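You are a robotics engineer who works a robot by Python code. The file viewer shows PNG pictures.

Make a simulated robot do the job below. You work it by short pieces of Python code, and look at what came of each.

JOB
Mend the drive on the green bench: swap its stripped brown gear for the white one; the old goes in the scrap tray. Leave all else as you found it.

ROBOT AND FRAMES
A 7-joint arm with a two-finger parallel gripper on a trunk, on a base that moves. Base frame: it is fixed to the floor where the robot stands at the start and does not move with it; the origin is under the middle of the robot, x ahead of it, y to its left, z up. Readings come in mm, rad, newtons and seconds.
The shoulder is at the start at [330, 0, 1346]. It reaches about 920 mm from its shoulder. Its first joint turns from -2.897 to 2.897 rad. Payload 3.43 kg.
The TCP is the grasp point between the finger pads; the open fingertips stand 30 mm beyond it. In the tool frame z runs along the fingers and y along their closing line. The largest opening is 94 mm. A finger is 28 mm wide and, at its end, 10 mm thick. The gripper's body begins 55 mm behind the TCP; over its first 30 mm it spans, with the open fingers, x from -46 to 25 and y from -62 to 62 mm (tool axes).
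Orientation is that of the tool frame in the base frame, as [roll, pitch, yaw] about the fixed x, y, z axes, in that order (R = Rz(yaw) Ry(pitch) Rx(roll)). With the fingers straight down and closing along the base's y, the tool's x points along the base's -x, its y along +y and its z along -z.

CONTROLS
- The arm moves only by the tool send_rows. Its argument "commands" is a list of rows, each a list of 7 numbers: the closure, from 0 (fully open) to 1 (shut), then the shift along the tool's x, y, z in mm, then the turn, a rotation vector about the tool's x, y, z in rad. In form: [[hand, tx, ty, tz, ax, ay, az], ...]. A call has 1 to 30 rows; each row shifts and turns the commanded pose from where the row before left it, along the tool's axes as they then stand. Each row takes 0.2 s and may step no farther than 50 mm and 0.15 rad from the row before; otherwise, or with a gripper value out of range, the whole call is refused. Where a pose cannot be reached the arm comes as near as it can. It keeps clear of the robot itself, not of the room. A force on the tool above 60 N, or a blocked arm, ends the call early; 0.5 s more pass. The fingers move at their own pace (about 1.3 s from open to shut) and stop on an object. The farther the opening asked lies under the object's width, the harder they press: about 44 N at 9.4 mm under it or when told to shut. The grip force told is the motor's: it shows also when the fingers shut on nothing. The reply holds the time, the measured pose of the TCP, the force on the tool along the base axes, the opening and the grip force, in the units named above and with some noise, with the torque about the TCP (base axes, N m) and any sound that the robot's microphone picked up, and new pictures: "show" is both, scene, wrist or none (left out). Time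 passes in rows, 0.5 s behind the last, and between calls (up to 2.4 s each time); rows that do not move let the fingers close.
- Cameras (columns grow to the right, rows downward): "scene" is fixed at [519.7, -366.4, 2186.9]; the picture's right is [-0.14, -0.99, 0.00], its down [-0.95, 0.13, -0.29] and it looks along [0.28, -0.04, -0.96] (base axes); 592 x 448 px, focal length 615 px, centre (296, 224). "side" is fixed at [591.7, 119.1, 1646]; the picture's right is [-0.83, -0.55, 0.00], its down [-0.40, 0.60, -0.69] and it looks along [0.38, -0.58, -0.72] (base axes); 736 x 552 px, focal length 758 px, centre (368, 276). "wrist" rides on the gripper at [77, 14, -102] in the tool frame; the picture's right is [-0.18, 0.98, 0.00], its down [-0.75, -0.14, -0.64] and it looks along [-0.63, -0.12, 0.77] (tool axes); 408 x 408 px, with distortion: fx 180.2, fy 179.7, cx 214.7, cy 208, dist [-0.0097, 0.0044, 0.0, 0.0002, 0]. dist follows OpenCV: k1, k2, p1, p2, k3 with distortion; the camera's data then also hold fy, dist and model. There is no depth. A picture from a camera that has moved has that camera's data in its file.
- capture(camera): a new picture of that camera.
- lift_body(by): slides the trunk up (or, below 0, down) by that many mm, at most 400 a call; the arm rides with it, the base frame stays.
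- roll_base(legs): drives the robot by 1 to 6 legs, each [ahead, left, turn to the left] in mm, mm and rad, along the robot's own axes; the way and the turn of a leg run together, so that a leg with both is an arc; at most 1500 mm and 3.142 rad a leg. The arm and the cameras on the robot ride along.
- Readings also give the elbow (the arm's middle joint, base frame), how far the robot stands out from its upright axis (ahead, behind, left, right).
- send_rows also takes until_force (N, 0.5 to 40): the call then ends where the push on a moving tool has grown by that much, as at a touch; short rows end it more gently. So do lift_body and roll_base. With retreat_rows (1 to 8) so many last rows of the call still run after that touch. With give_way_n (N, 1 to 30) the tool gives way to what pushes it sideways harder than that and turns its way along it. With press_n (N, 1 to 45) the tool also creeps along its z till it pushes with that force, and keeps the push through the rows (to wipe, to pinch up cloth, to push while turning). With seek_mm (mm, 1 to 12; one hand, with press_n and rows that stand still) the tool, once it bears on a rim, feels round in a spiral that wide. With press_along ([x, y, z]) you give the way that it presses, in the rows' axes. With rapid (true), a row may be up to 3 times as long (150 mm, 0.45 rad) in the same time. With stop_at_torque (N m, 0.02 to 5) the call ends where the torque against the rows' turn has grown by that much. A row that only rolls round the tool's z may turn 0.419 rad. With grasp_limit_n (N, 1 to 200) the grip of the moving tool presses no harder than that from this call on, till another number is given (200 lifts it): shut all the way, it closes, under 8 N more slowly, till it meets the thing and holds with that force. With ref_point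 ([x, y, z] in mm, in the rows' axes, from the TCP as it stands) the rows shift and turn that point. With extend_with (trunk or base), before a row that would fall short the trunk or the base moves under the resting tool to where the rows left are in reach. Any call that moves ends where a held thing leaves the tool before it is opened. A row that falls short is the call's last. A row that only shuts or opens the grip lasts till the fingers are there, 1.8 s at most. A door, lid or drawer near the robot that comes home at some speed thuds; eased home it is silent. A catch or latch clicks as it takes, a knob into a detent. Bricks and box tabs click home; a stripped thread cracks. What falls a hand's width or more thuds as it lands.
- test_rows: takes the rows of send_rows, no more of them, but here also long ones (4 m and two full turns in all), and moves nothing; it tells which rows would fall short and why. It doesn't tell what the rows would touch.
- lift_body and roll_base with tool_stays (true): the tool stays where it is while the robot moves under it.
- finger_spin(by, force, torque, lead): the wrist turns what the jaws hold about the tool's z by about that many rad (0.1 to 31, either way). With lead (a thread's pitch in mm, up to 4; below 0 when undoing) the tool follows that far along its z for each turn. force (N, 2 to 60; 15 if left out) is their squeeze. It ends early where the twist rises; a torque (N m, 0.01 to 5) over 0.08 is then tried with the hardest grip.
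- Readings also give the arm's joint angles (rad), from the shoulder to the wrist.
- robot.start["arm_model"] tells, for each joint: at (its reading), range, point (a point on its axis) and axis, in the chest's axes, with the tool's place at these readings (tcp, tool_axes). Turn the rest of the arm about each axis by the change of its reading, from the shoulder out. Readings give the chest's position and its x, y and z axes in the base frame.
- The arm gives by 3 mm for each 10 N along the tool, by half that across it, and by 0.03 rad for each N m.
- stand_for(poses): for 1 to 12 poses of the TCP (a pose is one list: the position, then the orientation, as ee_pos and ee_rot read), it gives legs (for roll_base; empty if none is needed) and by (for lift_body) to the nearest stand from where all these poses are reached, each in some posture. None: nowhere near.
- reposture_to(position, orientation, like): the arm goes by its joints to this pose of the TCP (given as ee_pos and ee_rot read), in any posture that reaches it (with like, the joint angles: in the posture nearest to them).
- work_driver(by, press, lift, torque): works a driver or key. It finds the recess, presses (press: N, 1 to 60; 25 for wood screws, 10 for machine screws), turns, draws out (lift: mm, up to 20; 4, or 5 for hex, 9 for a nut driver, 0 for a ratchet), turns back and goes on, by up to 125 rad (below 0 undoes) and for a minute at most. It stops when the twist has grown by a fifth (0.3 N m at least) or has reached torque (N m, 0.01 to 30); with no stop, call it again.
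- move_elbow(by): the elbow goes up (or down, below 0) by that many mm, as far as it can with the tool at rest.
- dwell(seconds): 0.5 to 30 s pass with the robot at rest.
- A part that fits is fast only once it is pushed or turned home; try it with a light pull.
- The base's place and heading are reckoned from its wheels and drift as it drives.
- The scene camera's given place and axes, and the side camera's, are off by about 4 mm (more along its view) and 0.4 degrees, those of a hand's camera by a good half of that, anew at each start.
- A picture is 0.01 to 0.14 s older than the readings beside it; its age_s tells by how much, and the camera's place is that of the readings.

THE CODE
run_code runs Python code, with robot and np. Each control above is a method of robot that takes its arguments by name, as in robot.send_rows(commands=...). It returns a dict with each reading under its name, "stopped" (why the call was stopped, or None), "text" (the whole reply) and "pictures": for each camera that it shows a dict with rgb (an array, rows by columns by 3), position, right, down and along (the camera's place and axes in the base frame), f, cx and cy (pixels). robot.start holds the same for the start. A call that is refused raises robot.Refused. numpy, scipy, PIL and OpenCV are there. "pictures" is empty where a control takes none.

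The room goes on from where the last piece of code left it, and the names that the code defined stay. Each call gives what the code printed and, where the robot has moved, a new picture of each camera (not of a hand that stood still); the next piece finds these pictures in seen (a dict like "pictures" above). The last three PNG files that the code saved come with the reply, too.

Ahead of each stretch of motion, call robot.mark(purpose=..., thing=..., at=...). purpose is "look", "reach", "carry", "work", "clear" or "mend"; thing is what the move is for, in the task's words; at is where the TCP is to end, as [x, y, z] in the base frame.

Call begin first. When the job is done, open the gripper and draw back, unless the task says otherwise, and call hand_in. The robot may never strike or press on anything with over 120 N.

Request:
begin()

```text
The code runs in /workdir/runs/start0.
clock: 0.0
ee_pos: [536.7, -352.9, 1211.8]
ee_rot: [-3.141, 0.0, 3.141]
wrist_force: [0.8, -0.1, 0.0]
wrist_torque: [0.01, 0.01, 0.02]
width: 93.9
grip_force: 0.1
joint angles: [0.119, 1.473, 1.288, 1.901, -1.569, -1.869, -2.005]
elbow: [691.5, -78.8, 1320.2]
trunk travel left (down, up): [-541.0, 69.0]
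robot x, y, heading: [2.4, 1.0, 0.001]
stands out: [765.0, 450.0, 290.0, 430.0]
chest position: [330.7, 0.6, 1346.0]
chest axes: [[1.0, 0.0, -0.0002], [0.0, 1.0, 0.0], [0.0002, 0.0, 1.0]]
at 0 s; pictures: scene, wrist, side
```

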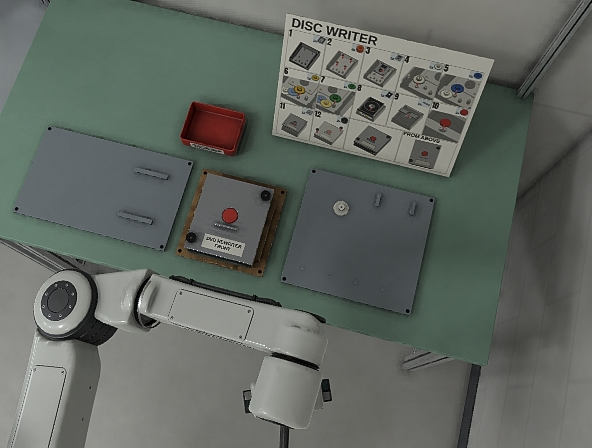

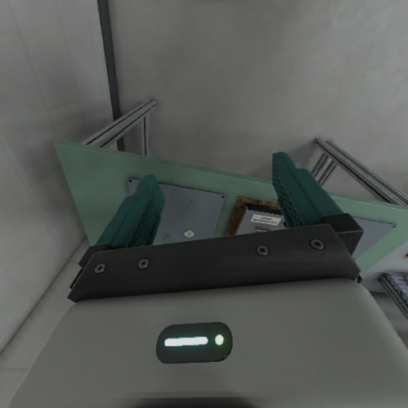

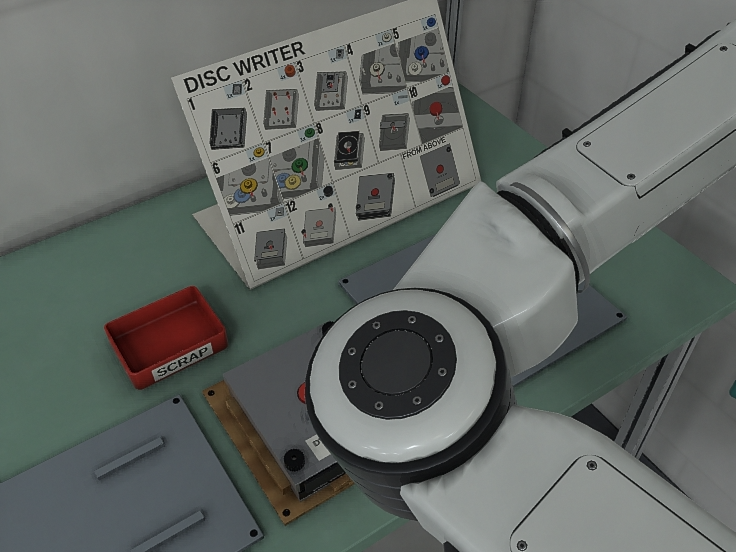

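```python
from PIL import Image
import cv2, json
print(robot.start.keys())
print(robot.start['arm_model'])
for k,v in robot.start['pictures'].items():
    print(k,{a:b for a,b in v.items() if a!='rgb'})
def crop(im,box,s,name):
    I=Image.fromarray(np.asarray(im).astype(np.uint8)).crop(box)
    I=I.resize((int(I.width*s),int(I.height*s)),Image.LANCZOS); I.save(name)
P=robot.start['pictures']
crop(P['side']['rgb'],(165,0,495,295),4,'a.png')
crop(P['scene']['rgb'],(265,5,500,185),5,'b.png')
crop(P['scene']['rgb'],(160,90,450,320),4.5,'c.png')
```

```text
dict_keys(['stopped', 'text', 'clock', 'ee_pos', 'ee_rot', 'wrist_force', 'wrist_torque', 'width', 'grip_force', 'joint angles', 'elbow', 'trunk travel left (down, up)', 'robot x, y, heading', 'stands out', 'chest position', 'chest axes', 'pictures', 'arm_model'])
{'at': [0.11886, 1.47341, 1.28805, 1.90031, -1.56853, -1.86942, -2.00521], 'range': [[-2.86234, 2.86234], [-1.15192, 2.16421], [-2.56563, 2.56563], [0.03491, 2.56563], [-2.86234, 2.86234], [-2.00713, 2.00713], [-3.00197, 3.00197]], 'point': [[-0.3, 0.1, 100.3], [-0.3, 0.1, 0.3], [109.7, -13.1, -10.5], [363.1, -79.6, -25.3], [354.8, -186.7, 5.6], [206.2, -353.5, 71.4], [206.2, -353.5, 1.4]], 'axis': [[0.0002, 0.0, -1.0], [-0.1186, -0.9929, 0.0], [0.9883, -0.118, -0.0971], [-0.1256, -0.266, -0.9558], [-0.4021, -0.8671, 0.2942], [-0.9072, 0.4207, -0.0002], [0.0002, 0.0, -1.0]], 'slides': [False, False, False, False, False, False, False], 'tcp': [206.3, -353.5, -133.6], 'tool_axes': [[-1.0, -0.0002, -0.0002], [-0.0002, 1.0, 0.0], [0.0002, 0.0, -1.0]]}
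scene {'position': array([ 519.7, -366.4, 2186.9]), 'right': array([-0.1376, -0.9905,  0.    ]), 'down': array([-0.9487,  0.1318, -0.2873]), 'along': array([ 0.2846, -0.0395, -0.9578]), 'f': 615.4, 'cx': 296.0, 'cy': 224.0, 'age_s': 0.064}
wrist {'position': array([ 460.5, -340.2, 1312.9]), 'right': array([1.835e-01, 9.830e-01, 3.000e-04]), 'down': array([ 0.7538, -0.1409,  0.6418]), 'along': array([ 0.631 , -0.1176, -0.7668]), 'f': 180.2, 'cx': 214.7, 'cy': 208.0, 'fy': 179.7, 'dist': array([-0.0097,  0.0044,  0.    ,  0.0002,  0.    ]), 'model': 'radial', 'age_s': 0.037}
side {'position': array([ 591.7,  119.1, 1646. ]), 'right': array([-0.8332, -0.5529,  0.    ]), 'down': array([-0.3989,  0.6012, -0.6924]), 'along': array([ 0.3828, -0.5769, -0.7215]), 'f': 758.3, 'cx': 368.0, 'cy': 276.0, 'age_s': 0.095}
at 0 s; pictures: a.png, b.png, c.png
```

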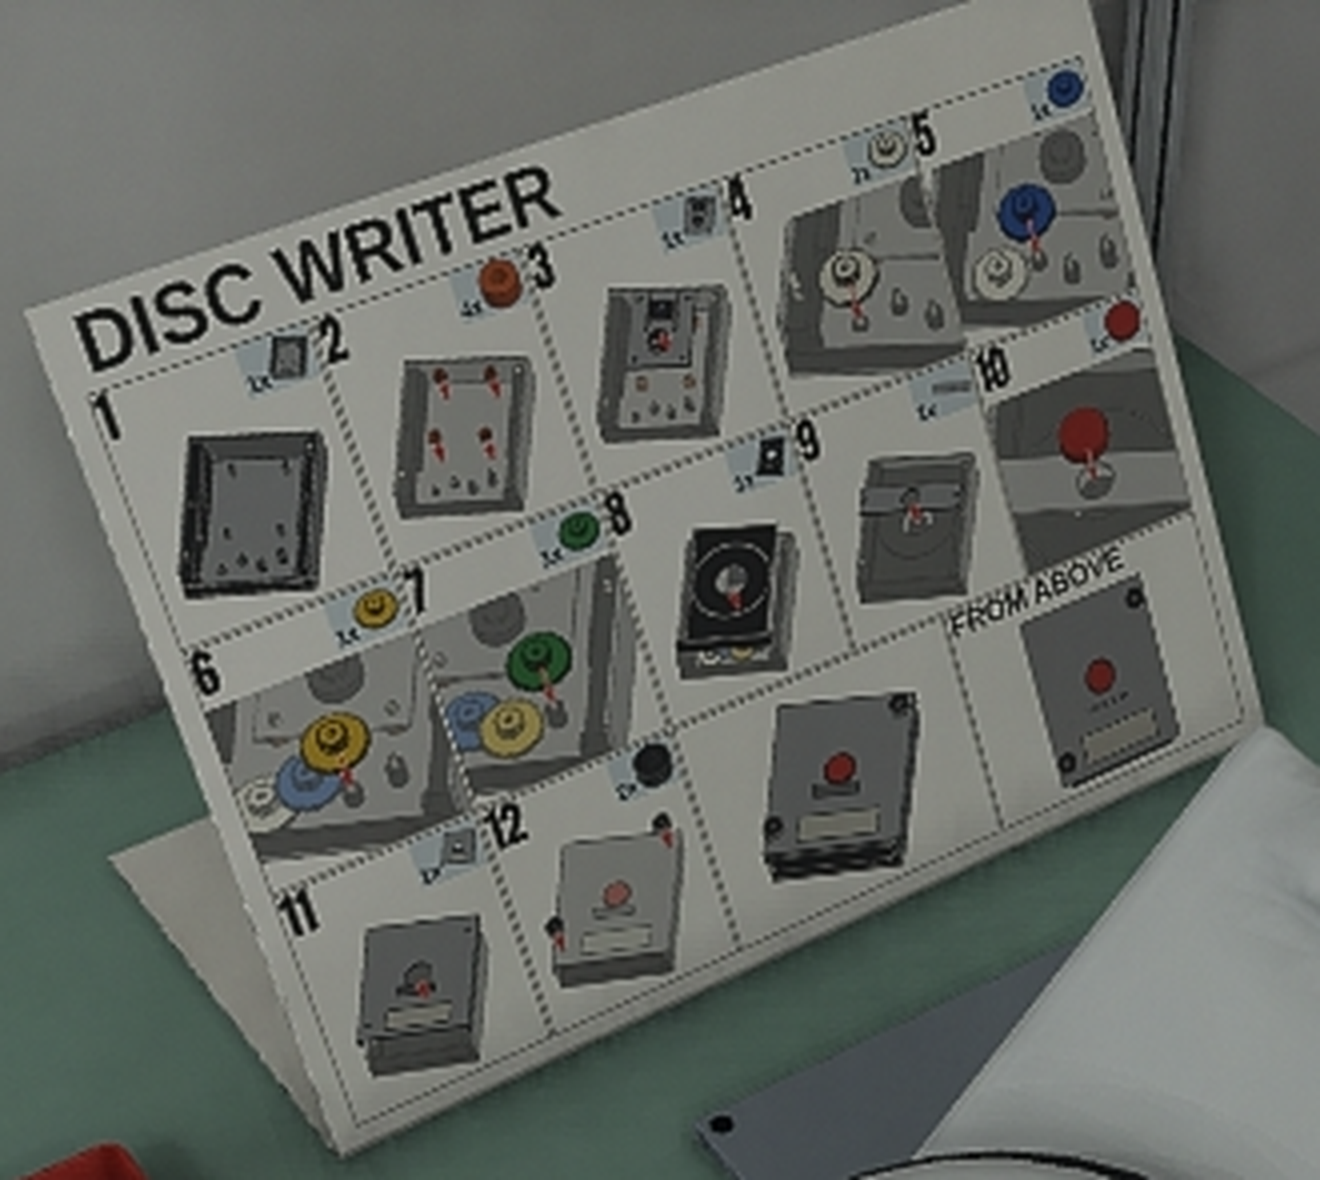

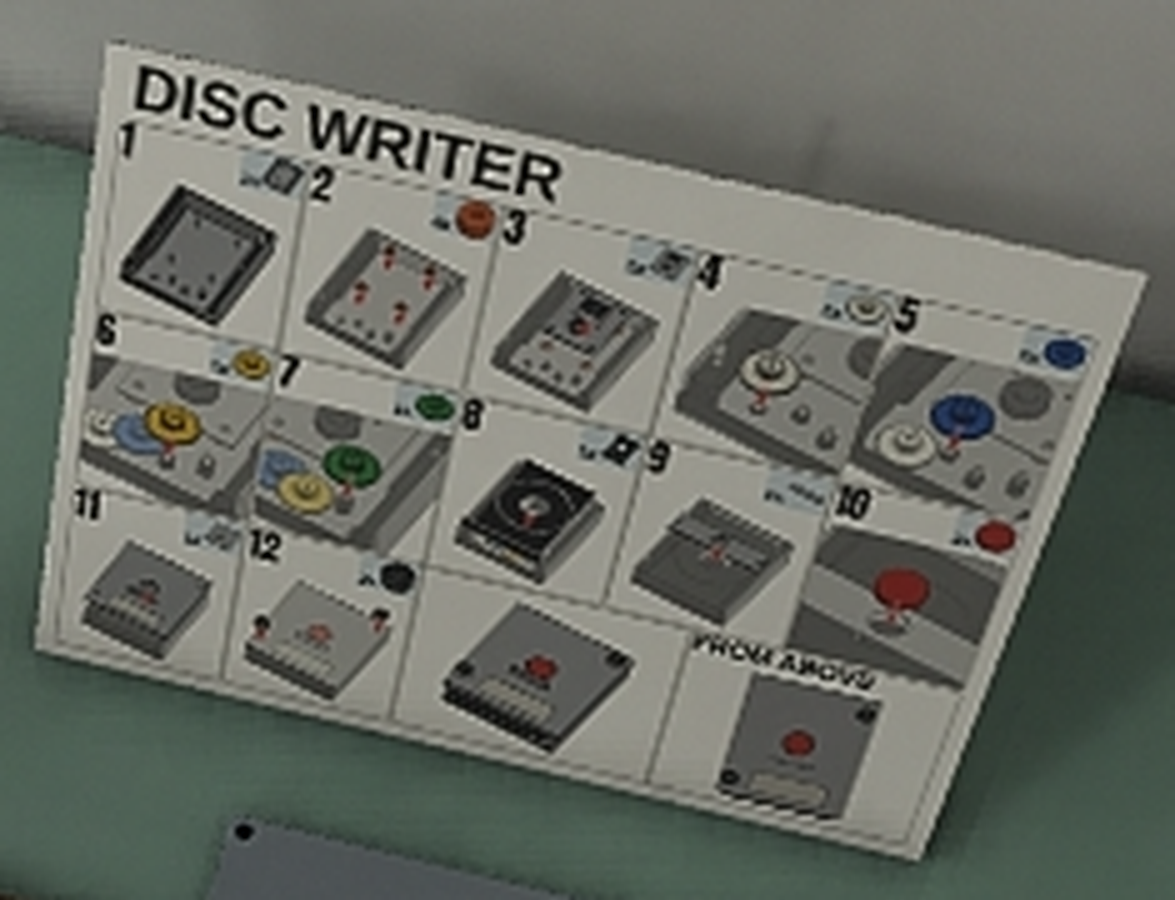

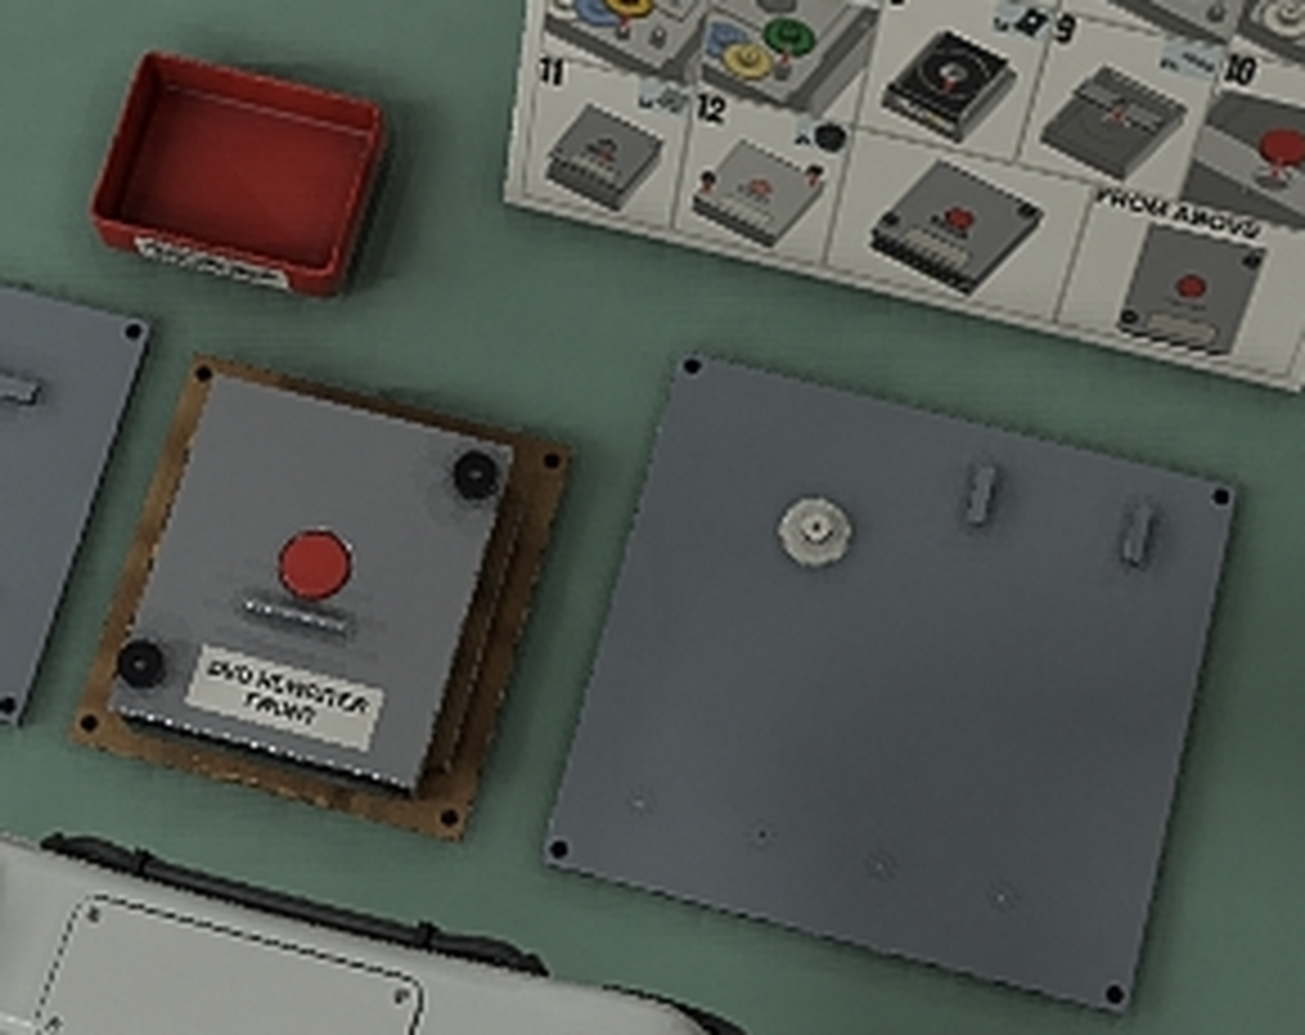

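```python
from scipy.spatial.transform import Rotation as Rot
def avg(cam,n=8):
    ps=[robot.capture(camera=cam)['pictures'][cam] for i in range(n)]
    p=dict(ps[-1]); p['rgb']=np.mean([q['rgb'].astype(float) for q in ps],0)
    for k in ('position','right','down','along'):
        p[k]=np.mean([q[k] for q in ps],0)
    return p
S0=avg('scene',10); D0=avg('side',10); W0=avg('wrist',6)
def ray(p,u,v):
    x=(u-p['cx'])/p['f']; y=(v-p['cy'])/p.get('fy',p['f'])
    if 'dist' in p:
        K=np.eye(3); q=cv2.undistortPoints(np.array([[[x,y]]],float),K,np.array(p['dist'],float))[0,0]; x,y=q
    d=np.array(p['along'])+x*np.array(p['right'])+y*np.array(p['down'])
    return np.array(p['position'],float),d/np.linalg.norm(d)
def onz(p,u,v,z):
    o,d=ray(p,u,v); return o+d*(z-o[2])/d[2]
def proj(p,X):
    X=np.atleast_2d(np.array(X,float))-p['position']
    z=X@p['along']; x=X@p['right']/z; y=X@p['down']/z
    if 'dist' in p:
        k1,k2,p1,p2,k3=p['dist']; r2=x*x+y*y; f=1+k1*r2+k2*r2*r2+k3*r2**3
        x,y=x*f+2*p1*x*y+p2*(r2+2*x*x), y*f+p1*(r2+2*y*y)+2*p2*x*y
    return np.squeeze(np.stack([p['cx']+p['f']*x,p['cy']+p.get('fy',p['f'])*y],-1))
def tri(obs):
    A=np.zeros((3,3)); b=np.zeros(3); rs=[]
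    for p,u,v in obs:
        o,d=ray(p,u,v); M=np.eye(3)-np.outer(d,d); A+=M; b+=M@o; rs.append((o,M))
    X=np.linalg.solve(A,b); return X,[round(float(np.linalg.norm(M@(X-o))),2) for o,M in rs]
def zoom(p,box,s,name,gain=1.0,gamma=1.0,grid=0,pts=None):
    im=np.clip(255*(np.clip(p['rgb']*gain,0,255)/255.)**gamma,0,255).astype(np.uint8)
    x0,y0,x1,y1=box
    I=Image.fromarray(im).crop(box).resize((int((x1-x0)*s),int((y1-y0)*s)),Image.BICUBIC)
    a=np.array(I)
    if grid:
        for x in range((x0//grid+1)*grid,x1,grid):
            X=int((x-x0+.5)*s); cv2.line(a,(X,0),(X,10),(255,255,0),1); cv2.putText(a,str(x),(X-12,24),0,0.4,(255,255,0),1)
        for y in range((y0//grid+1)*grid,y1,grid):
            Y=int((y-y0+.5)*s); cv2.line(a,(0,Y),(10,Y),(255,255,0),1); cv2.putText(a,str(y),(12,Y+4),0,0.4,(255,255,0),1)
    if pts is not None:
        for u,v in np.atleast_2d(pts):
            cv2.circle(a,(int(round((u-x0+.5)*s)),int(round((v-y0+.5)*s))),2,(0,255,255),-1)
    Image.fromarray(a).save(name)
zoom(S0,(0,110,300,290),4.5,'a.png',1.5,grid=20)
zoom(D0,(0,270,380,552),3.6,'b.png',1.5,grid=20)
zoom(S0,(270,160,450,325),7,'c.png',1.8,grid=10)
```

```text
at 0 s; pictures: a.png, b.png, c.png
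```

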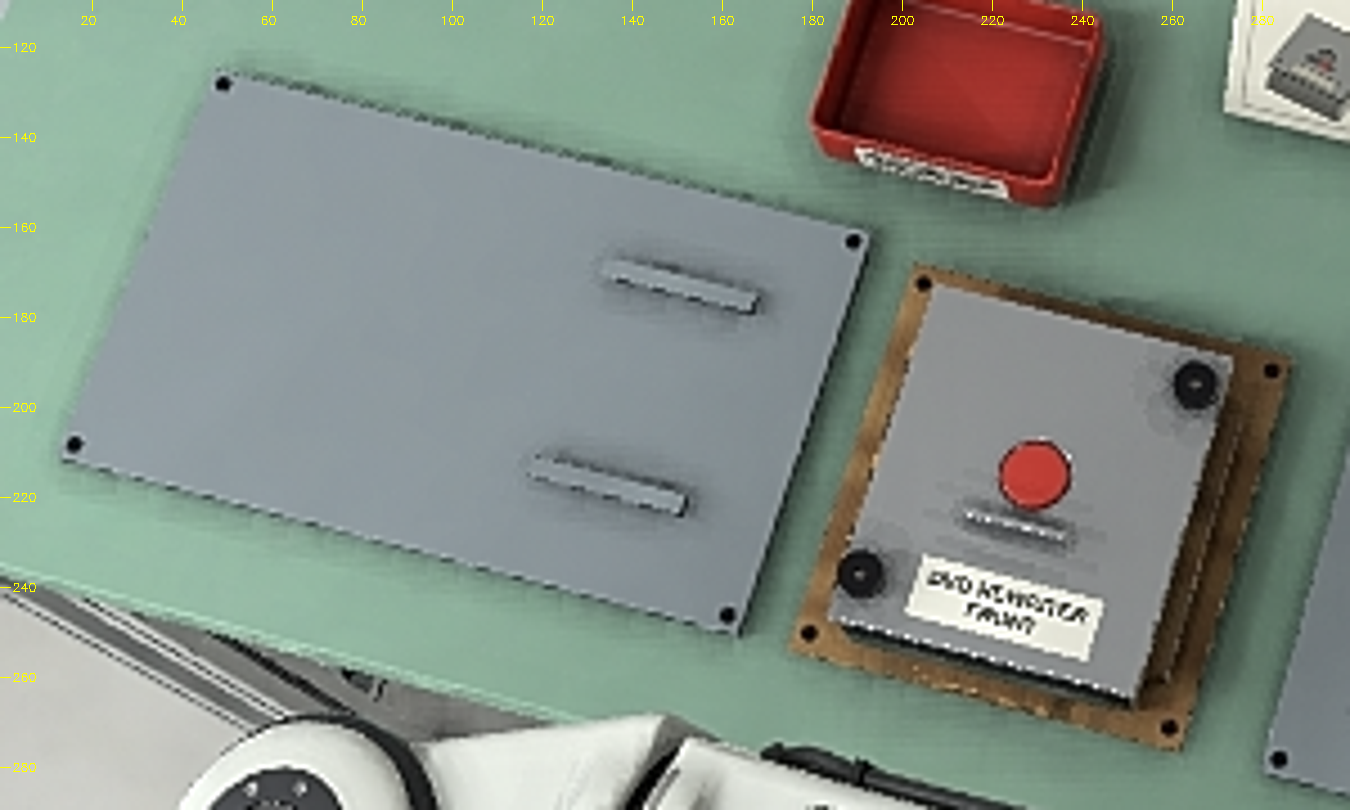

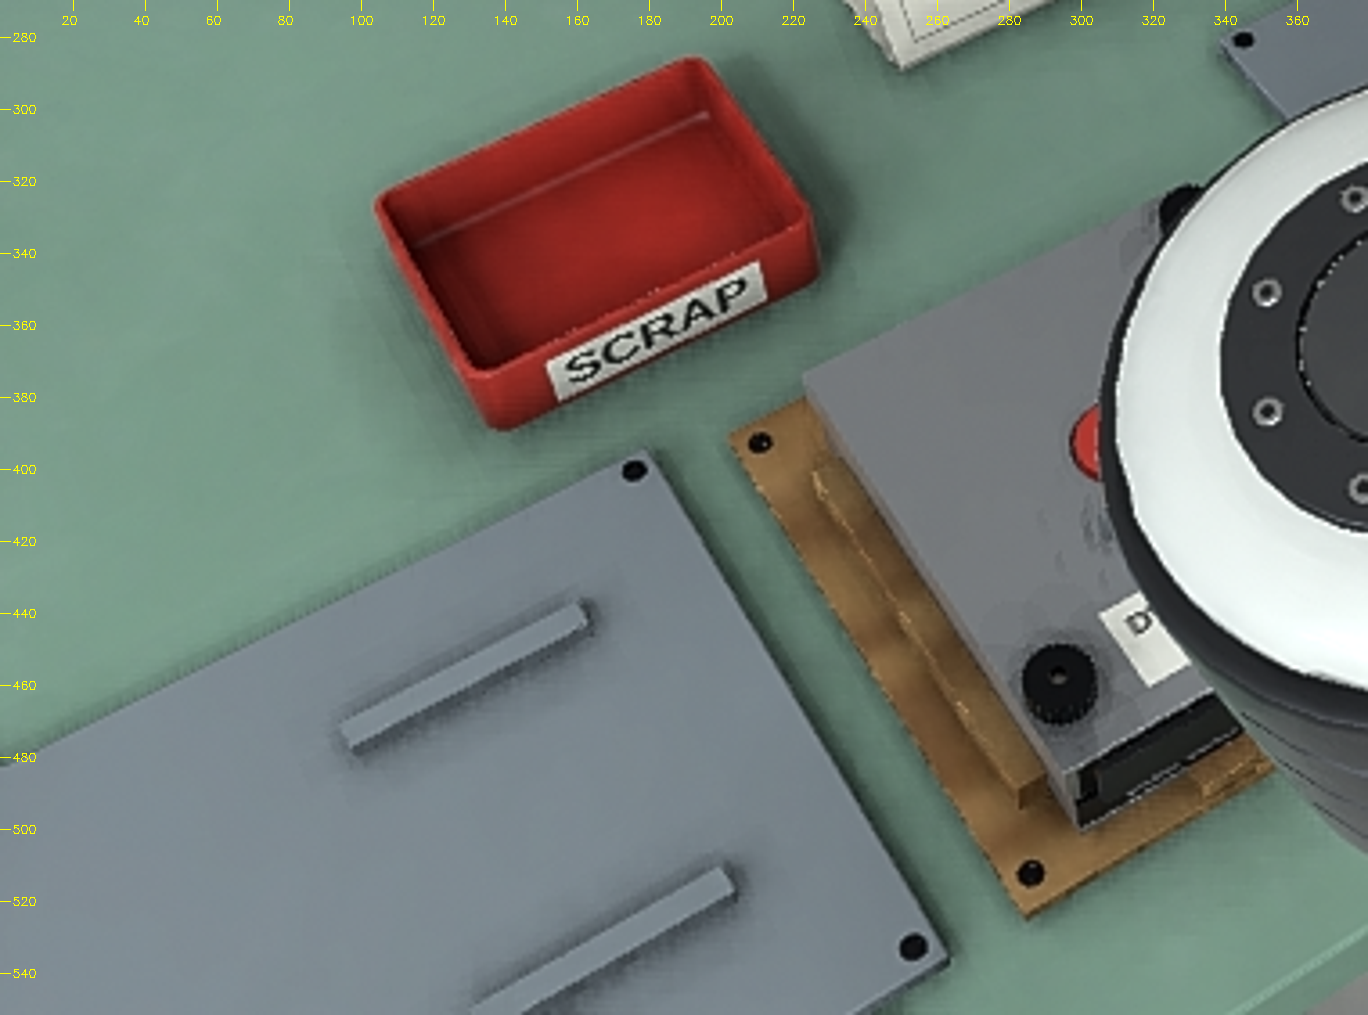

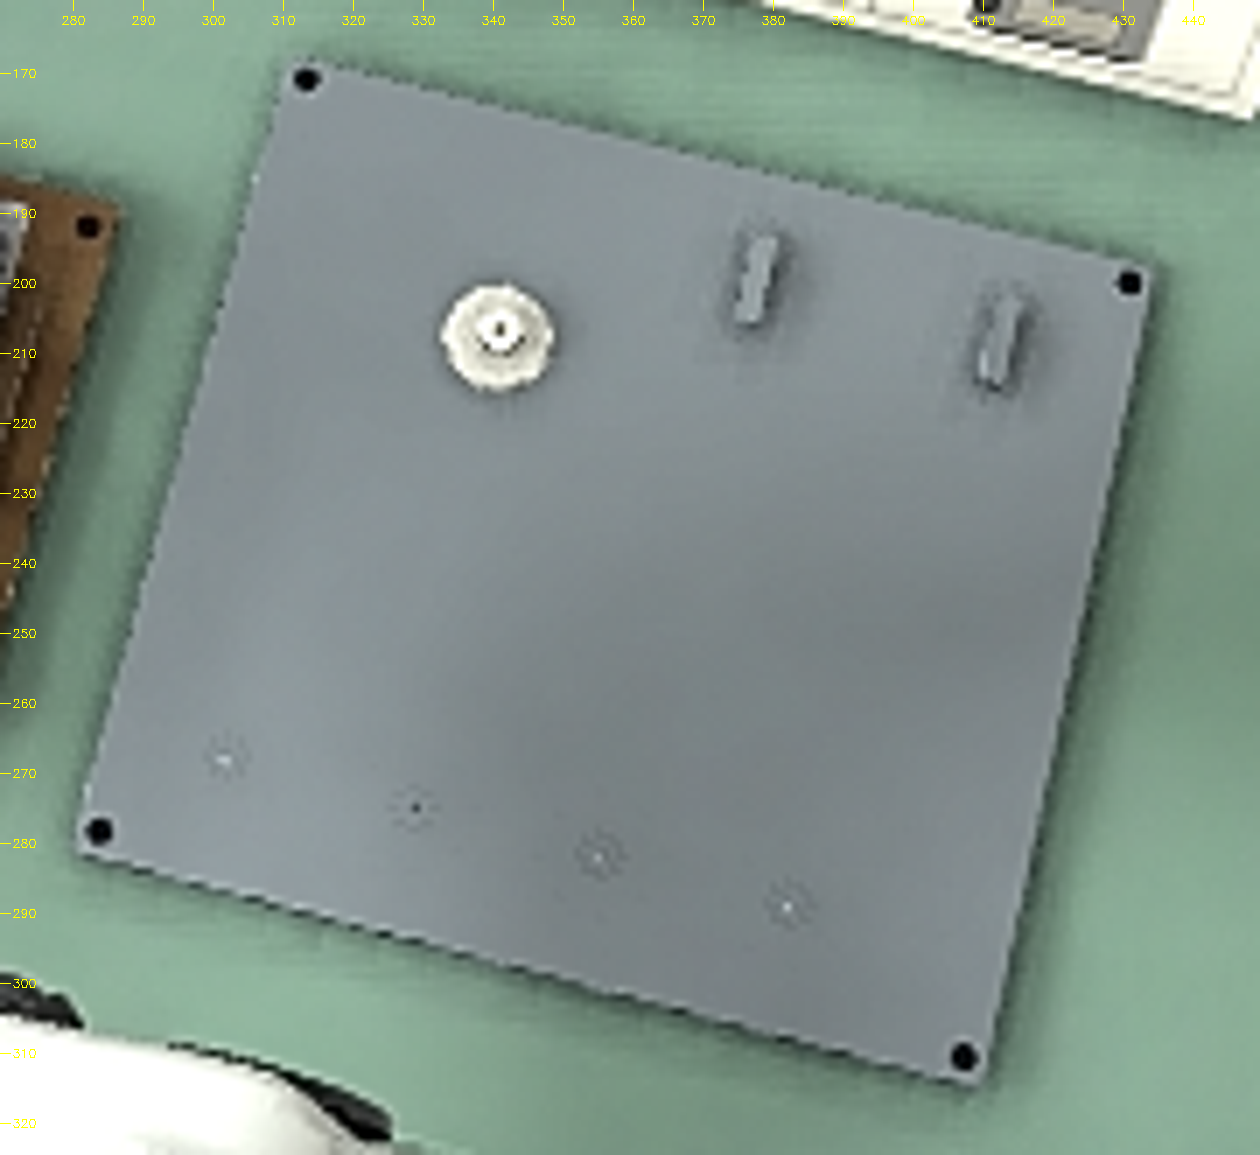

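```python
def blob(p,u,v,r=4,dark=True):
    g=p['rgb'].mean(2); 
    for it in range(3):
        x0,y0=int(round(u)),int(round(v))
        sub=g[y0-r:y0+r+1,x0-r:x0+r+1]
        yy,xx=np.mgrid[y0-r:y0+r+1,x0-r:x0+r+1]
        bg=np.median(np.r_[sub[0],sub[-1],sub[:,0],sub[:,-1]])
        if dark: w=np.clip(bg*0.75+sub.min()*0.25-sub,0,None)
        else: w=np.clip(sub-(bg*0.75+sub.max()*0.25),0,None)
        u=(w*xx).sum()/w.sum(); v=(w*yy).sum()/w.sum()
    return u,v
# pixel convention: index coordinates; camera centre given as (W/2,H/2) => add 0.5
pairs={'Lmat_far_r':((188.7,163),(175.6,400)),'Lmat_near_r':((161,246),(253,533)),'board_far_l':((204.5,172.5),(210.5,392.5)),'board_near_l':((179,250),(285.6,512)),'Rmat_far_l':((313,171),(345,280.6)),'Rmat_near_r':((407,310.5),(619,315)),'screw_near':((190.5,237),(293.5,458))}
for k,(a,b) in pairs.items():
    if k!='screw_near':
        a=blob(S0,*a,3); b=blob(D0,*b,5)
    X,e=tri([(S0,a[0]+.5,a[1]+.5),(D0,b[0]+.5,b[1]+.5)])
    print(k,np.round(a,1),np.round(b,1),X.round(1),e)
X,e=tri([(S0,207,173.5),(D0,223,373.5)]);print('cover far left',X,e)
X,e=tri([(S0,184,247.5),(D0,295.5,484)]);print('cover near left',X,e)
zoom(D0,(165,0,495,295),4,'a.png',1.4)
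zoom(S0,(170,160,295,285),9,'b.png',1.6,grid=10)
zoom(W0,(100,150,408,290),4.4,'c.png',1.6)
```

```text
Lmat_far_r [189.5 163.2] [175.8 400.2] [1090.  -198.5  860.8] [1.99, 1.99]
Lmat_near_r [161.4 246.5] [253.3 532.7] [ 900.1 -118.6  860.4] [1.89, 1.89]
board_far_l [204.8 172.6] [210.6 392.6] [1062.2 -231.4  859.9] [2.05, 2.05]
board_near_l [179.3 250.3] [286.  512.2] [ 885.8 -157.3  859.6] [2.23, 2.23]
Rmat_far_l [313.3 170.9] [344.7 281. ] [1030.2 -479.5  863.8] [2.21, 2.21]
Rmat_near_r [407.  310.9] [619.3 314.9] [ 682.1 -630.8  867.5] [2.59, 2.59]
screw_near [190.5 237. ] [293.5 458. ] [ 896.8 -192.2  914.9] [1.91, 1.91]
cover far left [1041.40287422 -239.76088307  907.09022167] [2.02, 2.02]
cover near left [ 880.71773251 -173.48946942  903.23926369] [1.24, 1.24]
at 0 s; pictures: a.png, b.png, c.png
```

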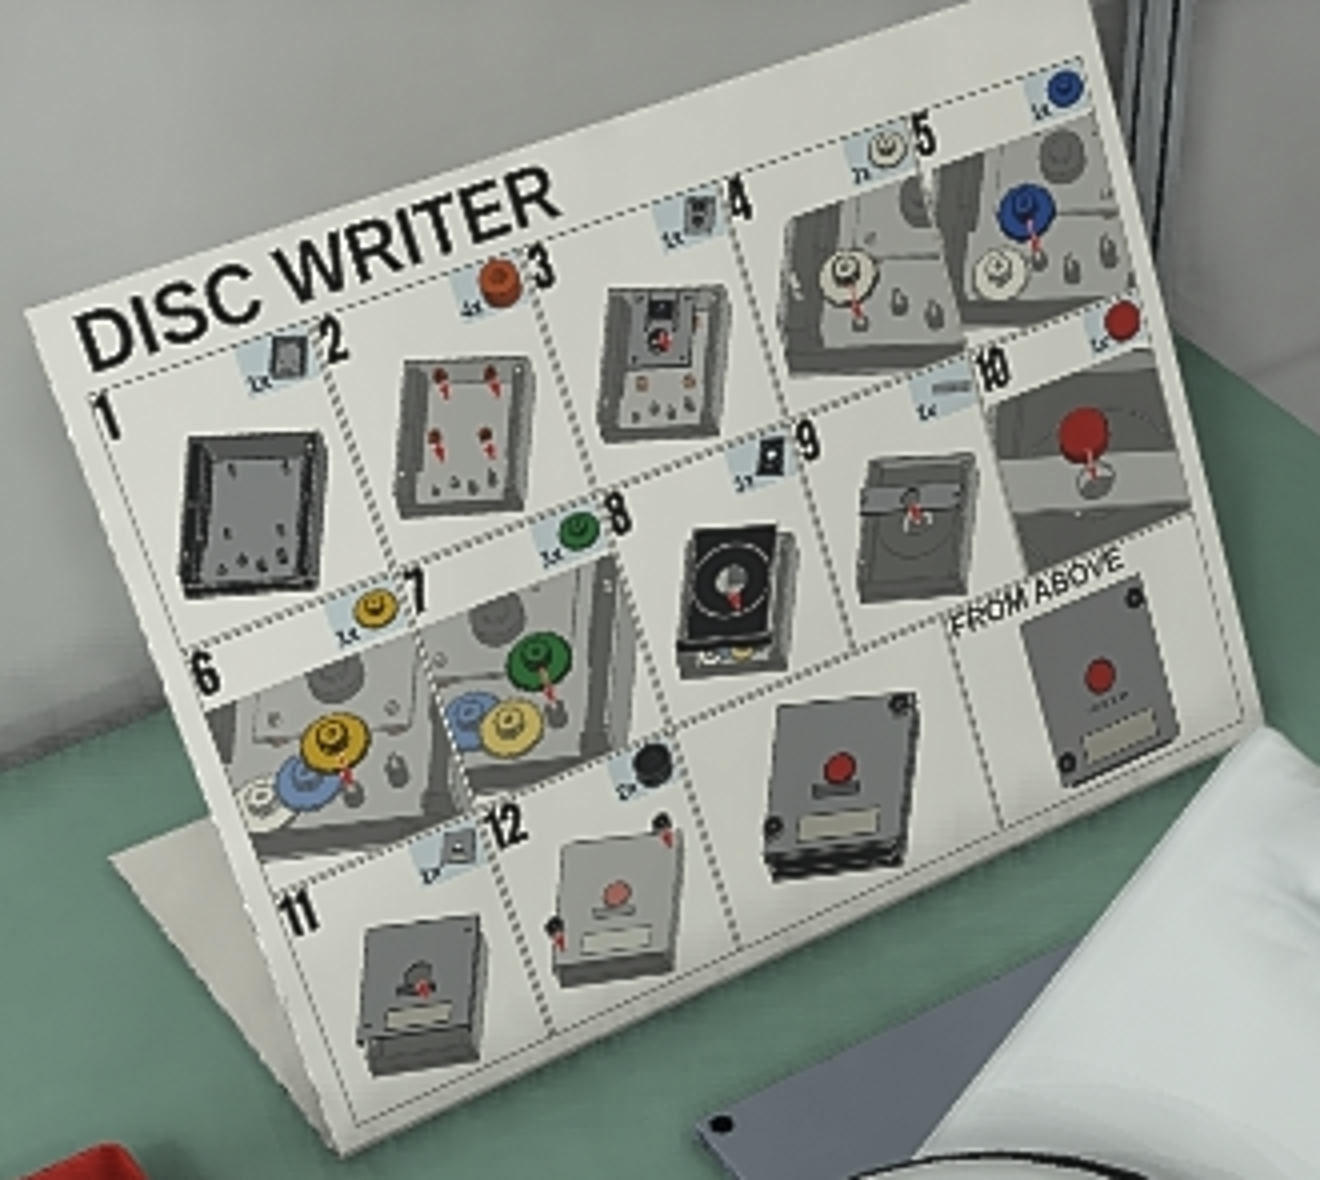

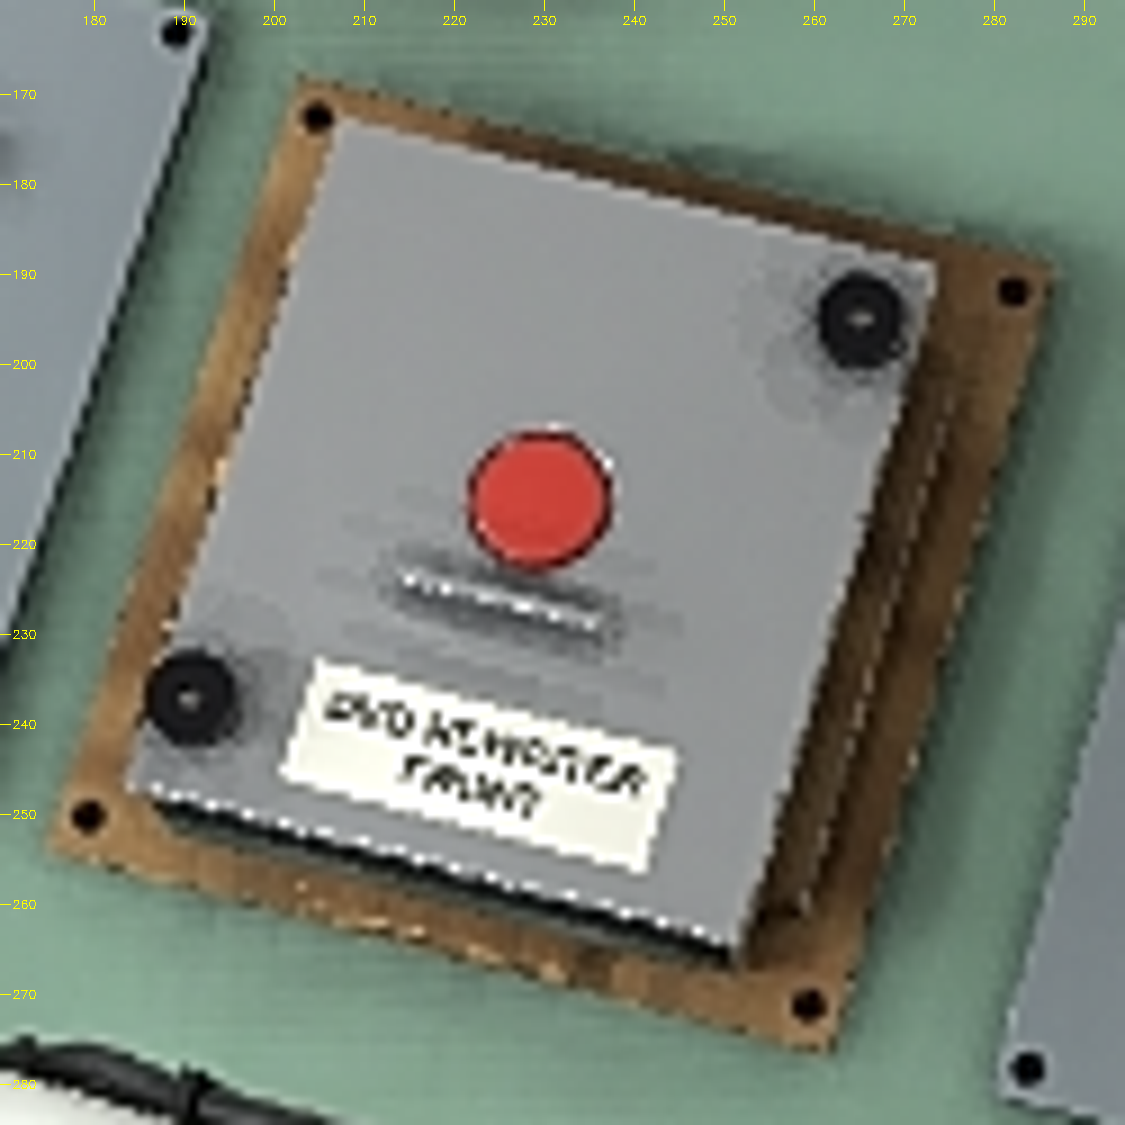

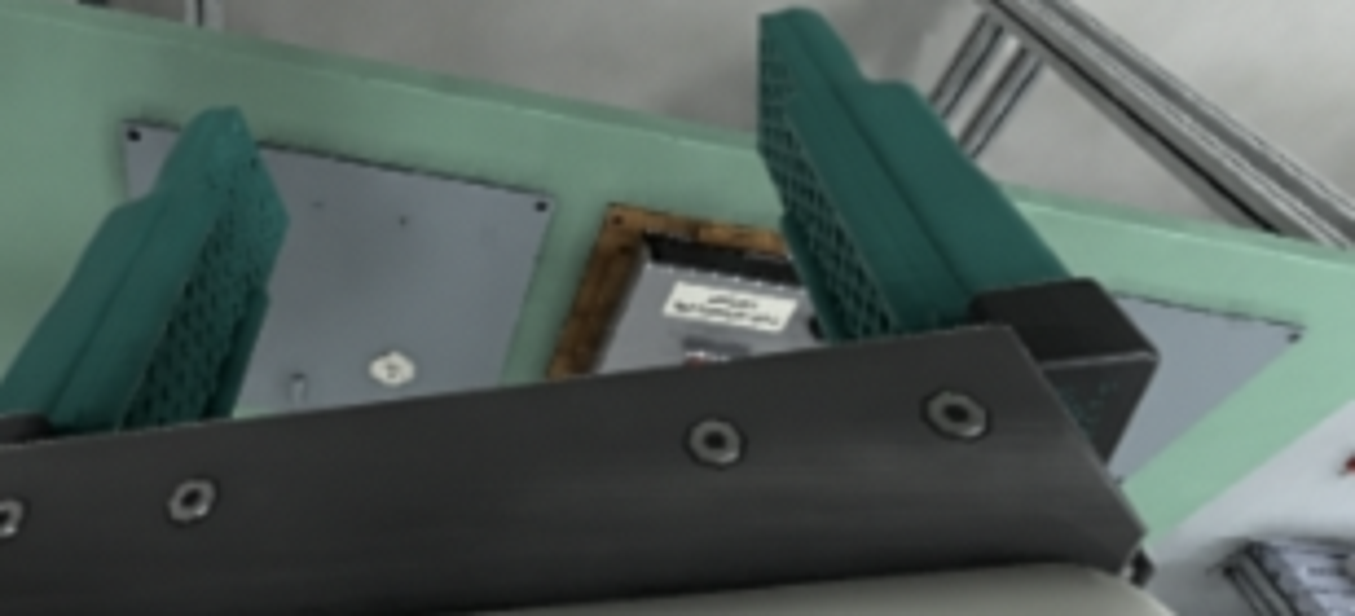

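```python
a=onz(S0,179.8,250.8,861); b=onz(S0,205.3,173.1,861)
c=blob(S0,282,192,3); d=blob(S0,259.3,271,3)
c=onz(S0,c[0]+.5,c[1]+.5,861); d=onz(S0,d[0]+.5,d[1]+.5,861)
print(a,b,c,d)
cen=(a+b+c+d)/4
l1=onz(S0,*(np.array(blob(S0,16,208,3))+.5),861); l2=onz(S0,407.5,311.4,861)
print('angles',np.degrees(np.arctan2(*(b-a)[[1,0]])),np.degrees(np.arctan2(*(c-d)[[1,0]])),np.degrees(np.arctan2(*(a-d)[[1,0]]))-90)
th=np.radians(-22.8)
def toB(X,cen=cen,th=th):
    X=np.array(X,float)-np.r_[cen[:2],0]; return np.array([X[0]*np.cos(th)+X[1]*np.sin(th),-X[0]*np.sin(th)+X[1]*np.cos(th),X[2]])
F={'board':[(179.3,250.3,861),(204.8,172.6,861),(282,192,861),(259.3,271,861)],
'cover':[(206.7,173,905),(273.7,188.7,905),(251.3,264.3,905),(183.5,247,905)],
'screws':[(190.5,237,917),(265.2,195,917)],'puck':[(229.4,215,905)],'rib':[(214,223.7,915),(236.5,229,915)],
'Lmat':[(49,128,861),(189.5,163.2,861),(161.4,246.5,861),(16,208,861)],
'Lbars':[(133.5,169,868),(167.5,177,868),(117.5,212.5,868),(151.5,221.3,868)],
'Rmat':[(313.3,170.9,861),(431,200,861),(407,310.9,861),(284,278.3,861)],
'Rbars':[(379,193,868),(376,205.5,868),(414,202,868),(411,215,868)],
'pins':[(301.5,268,865),(329,275,865),(355,282,865),(382,289,865)],
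'white':[(340.5,208,863),(341,206.5,875)],
'scrap':[(190,101,885),(245,113,885),(235,150,885),(180,137,885)],
'edge':[(0,237,856),(130,270,856),(330,324,856),(487,365,856)],
'sheet':[(272,134,858),(449,177,858)]}
for k,v in F.items():
    print(k,[toB(onz(S0,u+.5,w+.5,z)).round(0).tolist() for u,w,z in v])
print('robot',toB([0,0,0]),toB([330,0,0]),cen)
print('sheet top',[toB(tri([(S0,*p),(D0,*q)])[0]).round(0) for p,q in [((286.5,14),(171,77)),((494,60),(434,-8))]])
Image.fromarray(np.clip(S0['rgb']*1.6,0,255).astype(np.uint8)).resize((1184,896),Image.BICUBIC).save('a.png')
```

```text
[ 887.64455885 -156.96655787  861.        ] [1063.87561446 -230.71724893  861.        ] [ 992.39969214 -401.05832032  861.        ] [ 816.01073559 -327.27265617  861.        ]
angles -22.708755216492953 -22.700156276418497 -22.812502027650098
board [[-96.0, 92.0, 861.0], [96.0, 93.0, 861.0], [95.0, -92.0, 861.0], [-95.0, -92.0, 861.0]]
cover [[81.0, 77.0, 905.0], [83.0, -77.0, 905.0], [-94.0, -77.0, 905.0], [-95.0, 75.0, 905.0]]
screws [[-72.0, 64.0, 917.0], [60.0, -65.0, 917.0]]
puck [[-0.0, -0.0, 905.0]]
rib [[-30.0, 24.0, 915.0], [-29.0, -26.0, 915.0]]
Lmat [[109.0, 481.0, 861.0], [109.0, 134.0, 861.0], [-97.0, 133.0, 861.0], [-97.0, 480.0, 861.0]]
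Lbars [[59.0, 252.0, 868.0], [61.0, 170.0, 868.0], [-49.0, 252.0, 868.0], [-49.0, 171.0, 868.0]]
Rmat [[164.0, -148.0, 861.0], [164.0, -425.0, 861.0], [-98.0, -424.0, 861.0], [-97.0, -149.0, 861.0]]
Rbars [[147.0, -306.0, 868.0], [116.0, -306.0, 868.0], [147.0, -388.0, 868.0], [115.0, -387.0, 868.0]]
pins [[-66.0, -180.0, 865.0], [-65.0, -243.0, 865.0], [-66.0, -301.0, 865.0], [-66.0, -361.0, 865.0]]
white [[92.0, -230.0, 863.0], [91.0, -231.0, 875.0]]
scrap [[250.0, 174.0, 885.0], [254.0, 40.0, 885.0], [158.0, 36.0, 885.0], [157.0, 168.0, 885.0]]
edge [[-169.0, 492.0, 856.0], [-165.0, 185.0, 856.0], [-167.0, -271.0, 856.0], [-165.0, -612.0, 856.0]]
sheet [[230.0, -31.0, 858.0], [231.0, -454.0, 858.0]]
robot [-974.65364922 -107.05470164    0.        ] [-670.43880919   20.82544189    0.        ] [ 939.98265026 -279.00369582  861.        ]
sheet top [array([ 374.,  -31., 1124.]), array([ 377., -451., 1125.])]
at 0 s; pictures: a.png
```

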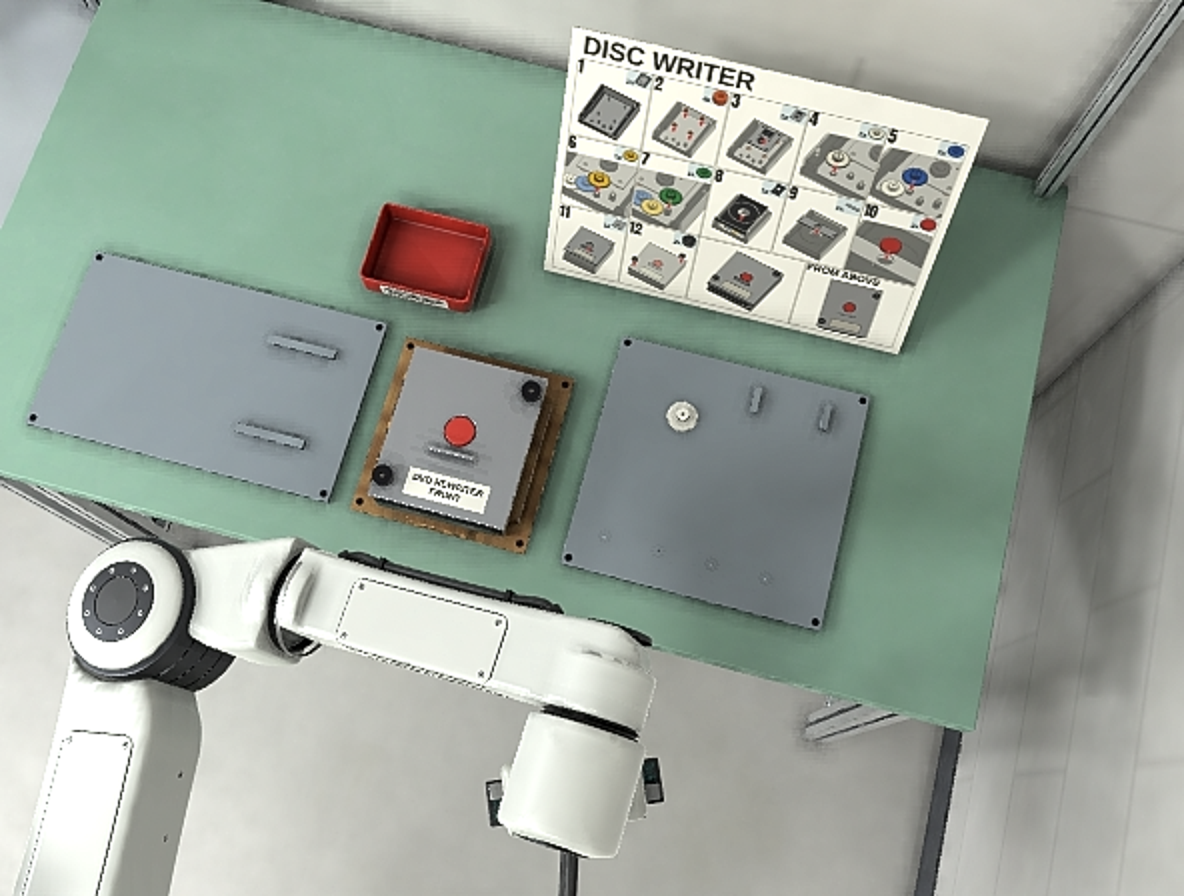

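```python
AM=robot.start['arm_model']
def FK(q):
    T=np.eye(4); pts=[]
    for i in range(7):
        a=np.array(AM['axis'][i]); a/=np.linalg.norm(a); p=np.array(AM['point'][i])
        pts.append((T@np.r_[p,1])[:3])
        R=Rot.from_rotvec(a*(q[i]-AM['at'][i])).as_matrix(); M=np.eye(4); M[:3,:3]=R; M[:3,3]=p-R@p
        T=T@M
    return (T@np.r_[AM['tcp'],1])[:3],T[:3,:3]@np.array(AM['tool_axes']).T,pts
from scipy.optimize import least_squares
def Rdown(yaw): # yaw=0: tool x toward -x, y along +y
    return Rot.from_euler('z',yaw).as_matrix()@np.diag([-1.,1,-1])
def IK(p,R,q0):
    lo,hi=np.array(AM['range']).T
    def f(q):
        P,Q,_=FK(q); return np.r_[P-p,300*Rot.from_matrix(Q@R.T).as_rotvec(),0.5*(q-q0)]
    s=least_squares(f,np.clip(q0,lo+1e-3,hi-1e-3),bounds=(lo,hi)); return s.x,np.linalg.norm(s.fun[:6])
def fromB(x,cen=cen,th=th):
    return np.array([cen[0]+x[0]*np.cos(th)-x[1]*np.sin(th),cen[1]+x[0]*np.sin(th)+x[1]*np.cos(th),x[2]])
places={'drive':(0,0,930),'gear':(-60,30,905),'cover':(-25,390,910),'tray':(5,211,900),'bridge':(131,-347,900),'pin':(-66,-180,895),'pin4':(-66,-361,895),'white':(92,-230,895),'scrap':(204,105,910)}
sh=np.array([-395,-30,1346.])
for k,v in places.items():
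    for yaw in (0,np.pi/2,-np.pi/2):
        q=np.array(AM['at']); 
        q,e=IK(np.array(v)-sh,Rdown(0),q); q,e=IK(np.array(v)-sh,Rdown(yaw),q)
        print(k,round(yaw,2),q.round(2),round(e,1),(FK(q)[2][3]+sh).round(0))
poses=[list(fromB(v))+list(Rot.from_matrix(Rdown(th)).as_euler('xyz')) for v in places.values()]
print(robot.stand_for(poses=[[float(x) for x in p] for p in poses])['text'])
rs=[robot.capture(camera='wrist') for i in range(5)]
print(rs[0].keys()); print(rs[0]['text'])
print([r['pictures']['wrist']['position'] for r in rs])
```

```text
drive 0 [-1.    1.36  1.98  1.79 -1.26 -1.23 -0.88] 0.0 [-172.  255. 1256.]
drive 1.57 [-1.1   1.13  1.79  1.8  -1.1  -1.48 -2.34] 0.0 [-212.  250. 1182.]
drive -1.57 [-0.94  1.48  2.09  1.78 -1.35 -1.09  0.65] 0.0 [-151.  247. 1294.]
gear 0 [-1.08  1.45  2.17  1.92 -1.21 -1.07 -0.96] 0.0 [-197.  279. 1279.]
gear 1.57 [-1.26  1.18  1.96  1.93 -1.06 -1.37 -2.37] 0.0 [-259.  281. 1192.]
gear -1.57 [-0.94  1.6   2.32  1.91 -1.31 -0.86  0.52] 0.0 [-155.  255. 1333.]
cover 0 [-1.49  1.24  1.75  1.09 -1.35 -1.27  0.33] 0.0 [-329.  315. 1220.]
cover 1.57 [-1.5   1.18  1.63  1.1  -1.24 -1.34 -1.22] 0.0 [-333.  308. 1202.]
cover -1.57 [-1.48  1.28  1.81  1.09 -1.41 -1.23  1.9 ] 0.0 [-326.  318. 1230.]
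tray 0 [-1.34  1.32  1.96  1.48 -1.33 -1.18 -0.24] 0.0 [-280.  309. 1240.]
tray 1.57 [-1.4   1.18  1.8   1.49 -1.18 -1.33 -1.75] 0.0 [-301.  298. 1196.]
tray -1.57 [-1.31  1.38  2.03  1.48 -1.41 -1.1   1.32] 0.0 [-269.  310. 1260.]
bridge 0 [ 0.08  1.17  1.52  0.73 -1.26 -1.31 -0.84] 0.0 [ -57.  -93. 1202.]
bridge 1.57 [ 0.08  1.13  1.43  0.74 -1.17 -1.34 -2.4 ] 0.0 [ -61.  -93. 1194.]
bridge -1.57 [ 0.08  1.19  1.58  0.73 -1.31 -1.28  0.72] 0.0 [ -55.  -94. 1207.]
pin 0 [-0.57  1.26  2.01  1.84 -1.13 -1.25 -1.42] 0.0 [ -83.  129. 1218.]
pin 1.57 [-0.73  0.94  1.79  1.87 -0.91 -1.58 -2.77] 0.0 [-152.  140. 1120.]
pin -1.57 [-0.44  1.44  2.17  1.83 -1.25 -1.04  0.06] 0.0 [ -52.   99. 1277.]
pin4 0 [-0.08  1.13  1.76  1.48 -1.14 -1.36 -1.49] 0.0 [ -60.  -41. 1183.]
pin4 1.57 [-0.12  0.91  1.51  1.51 -0.91 -1.58 -2.94] 0.0 [ -99.  -32. 1120.]
pin4 -1.57 [-0.04  1.25  1.89  1.47 -1.27 -1.24  0.03] 0.0 [ -46.  -53. 1218.]
white 0 [-0.33  1.16  1.71  1.23 -1.22 -1.32 -0.97] 0.0 [ -63.   46. 1195.]
white 1.57 [-0.35  1.03  1.52  1.24 -1.04 -1.45 -2.48] 0.0 [ -82.   45. 1159.]
white -1.57 [-0.32  1.23  1.81  1.22 -1.32 -1.24  0.58] 0.0 [ -54.   43. 1215.]
scrap 0 [-0.7   1.19  1.56  0.76 -1.3  -1.31 -0.1 ] 0.0 [-107.  164. 1210.]
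scrap 1.57 [-0.7   1.16  1.48  0.77 -1.22 -1.34 -1.66] 0.0 [-110.  162. 1202.]
scrap -1.57 [-0.7   1.21  1.61  0.76 -1.35 -1.29  1.47] 0.0 [-105.  164. 1215.]
legs: [[300.0, -225.0, 0.0]]
by: -100.0
dict_keys(['stopped', 'text', 'taken', 'pictures'])
taken
[array([ 460.5, -340.2, 1312.9]), array([ 460.5, -340.2, 1312.9]), array([ 460.5, -340.2, 1312.9]), array([ 460.5, -340.2, 1312.9]), array([ 460.5, -340.2, 1312.9])]
at 0 s; pictures: scene, wrist, side
```

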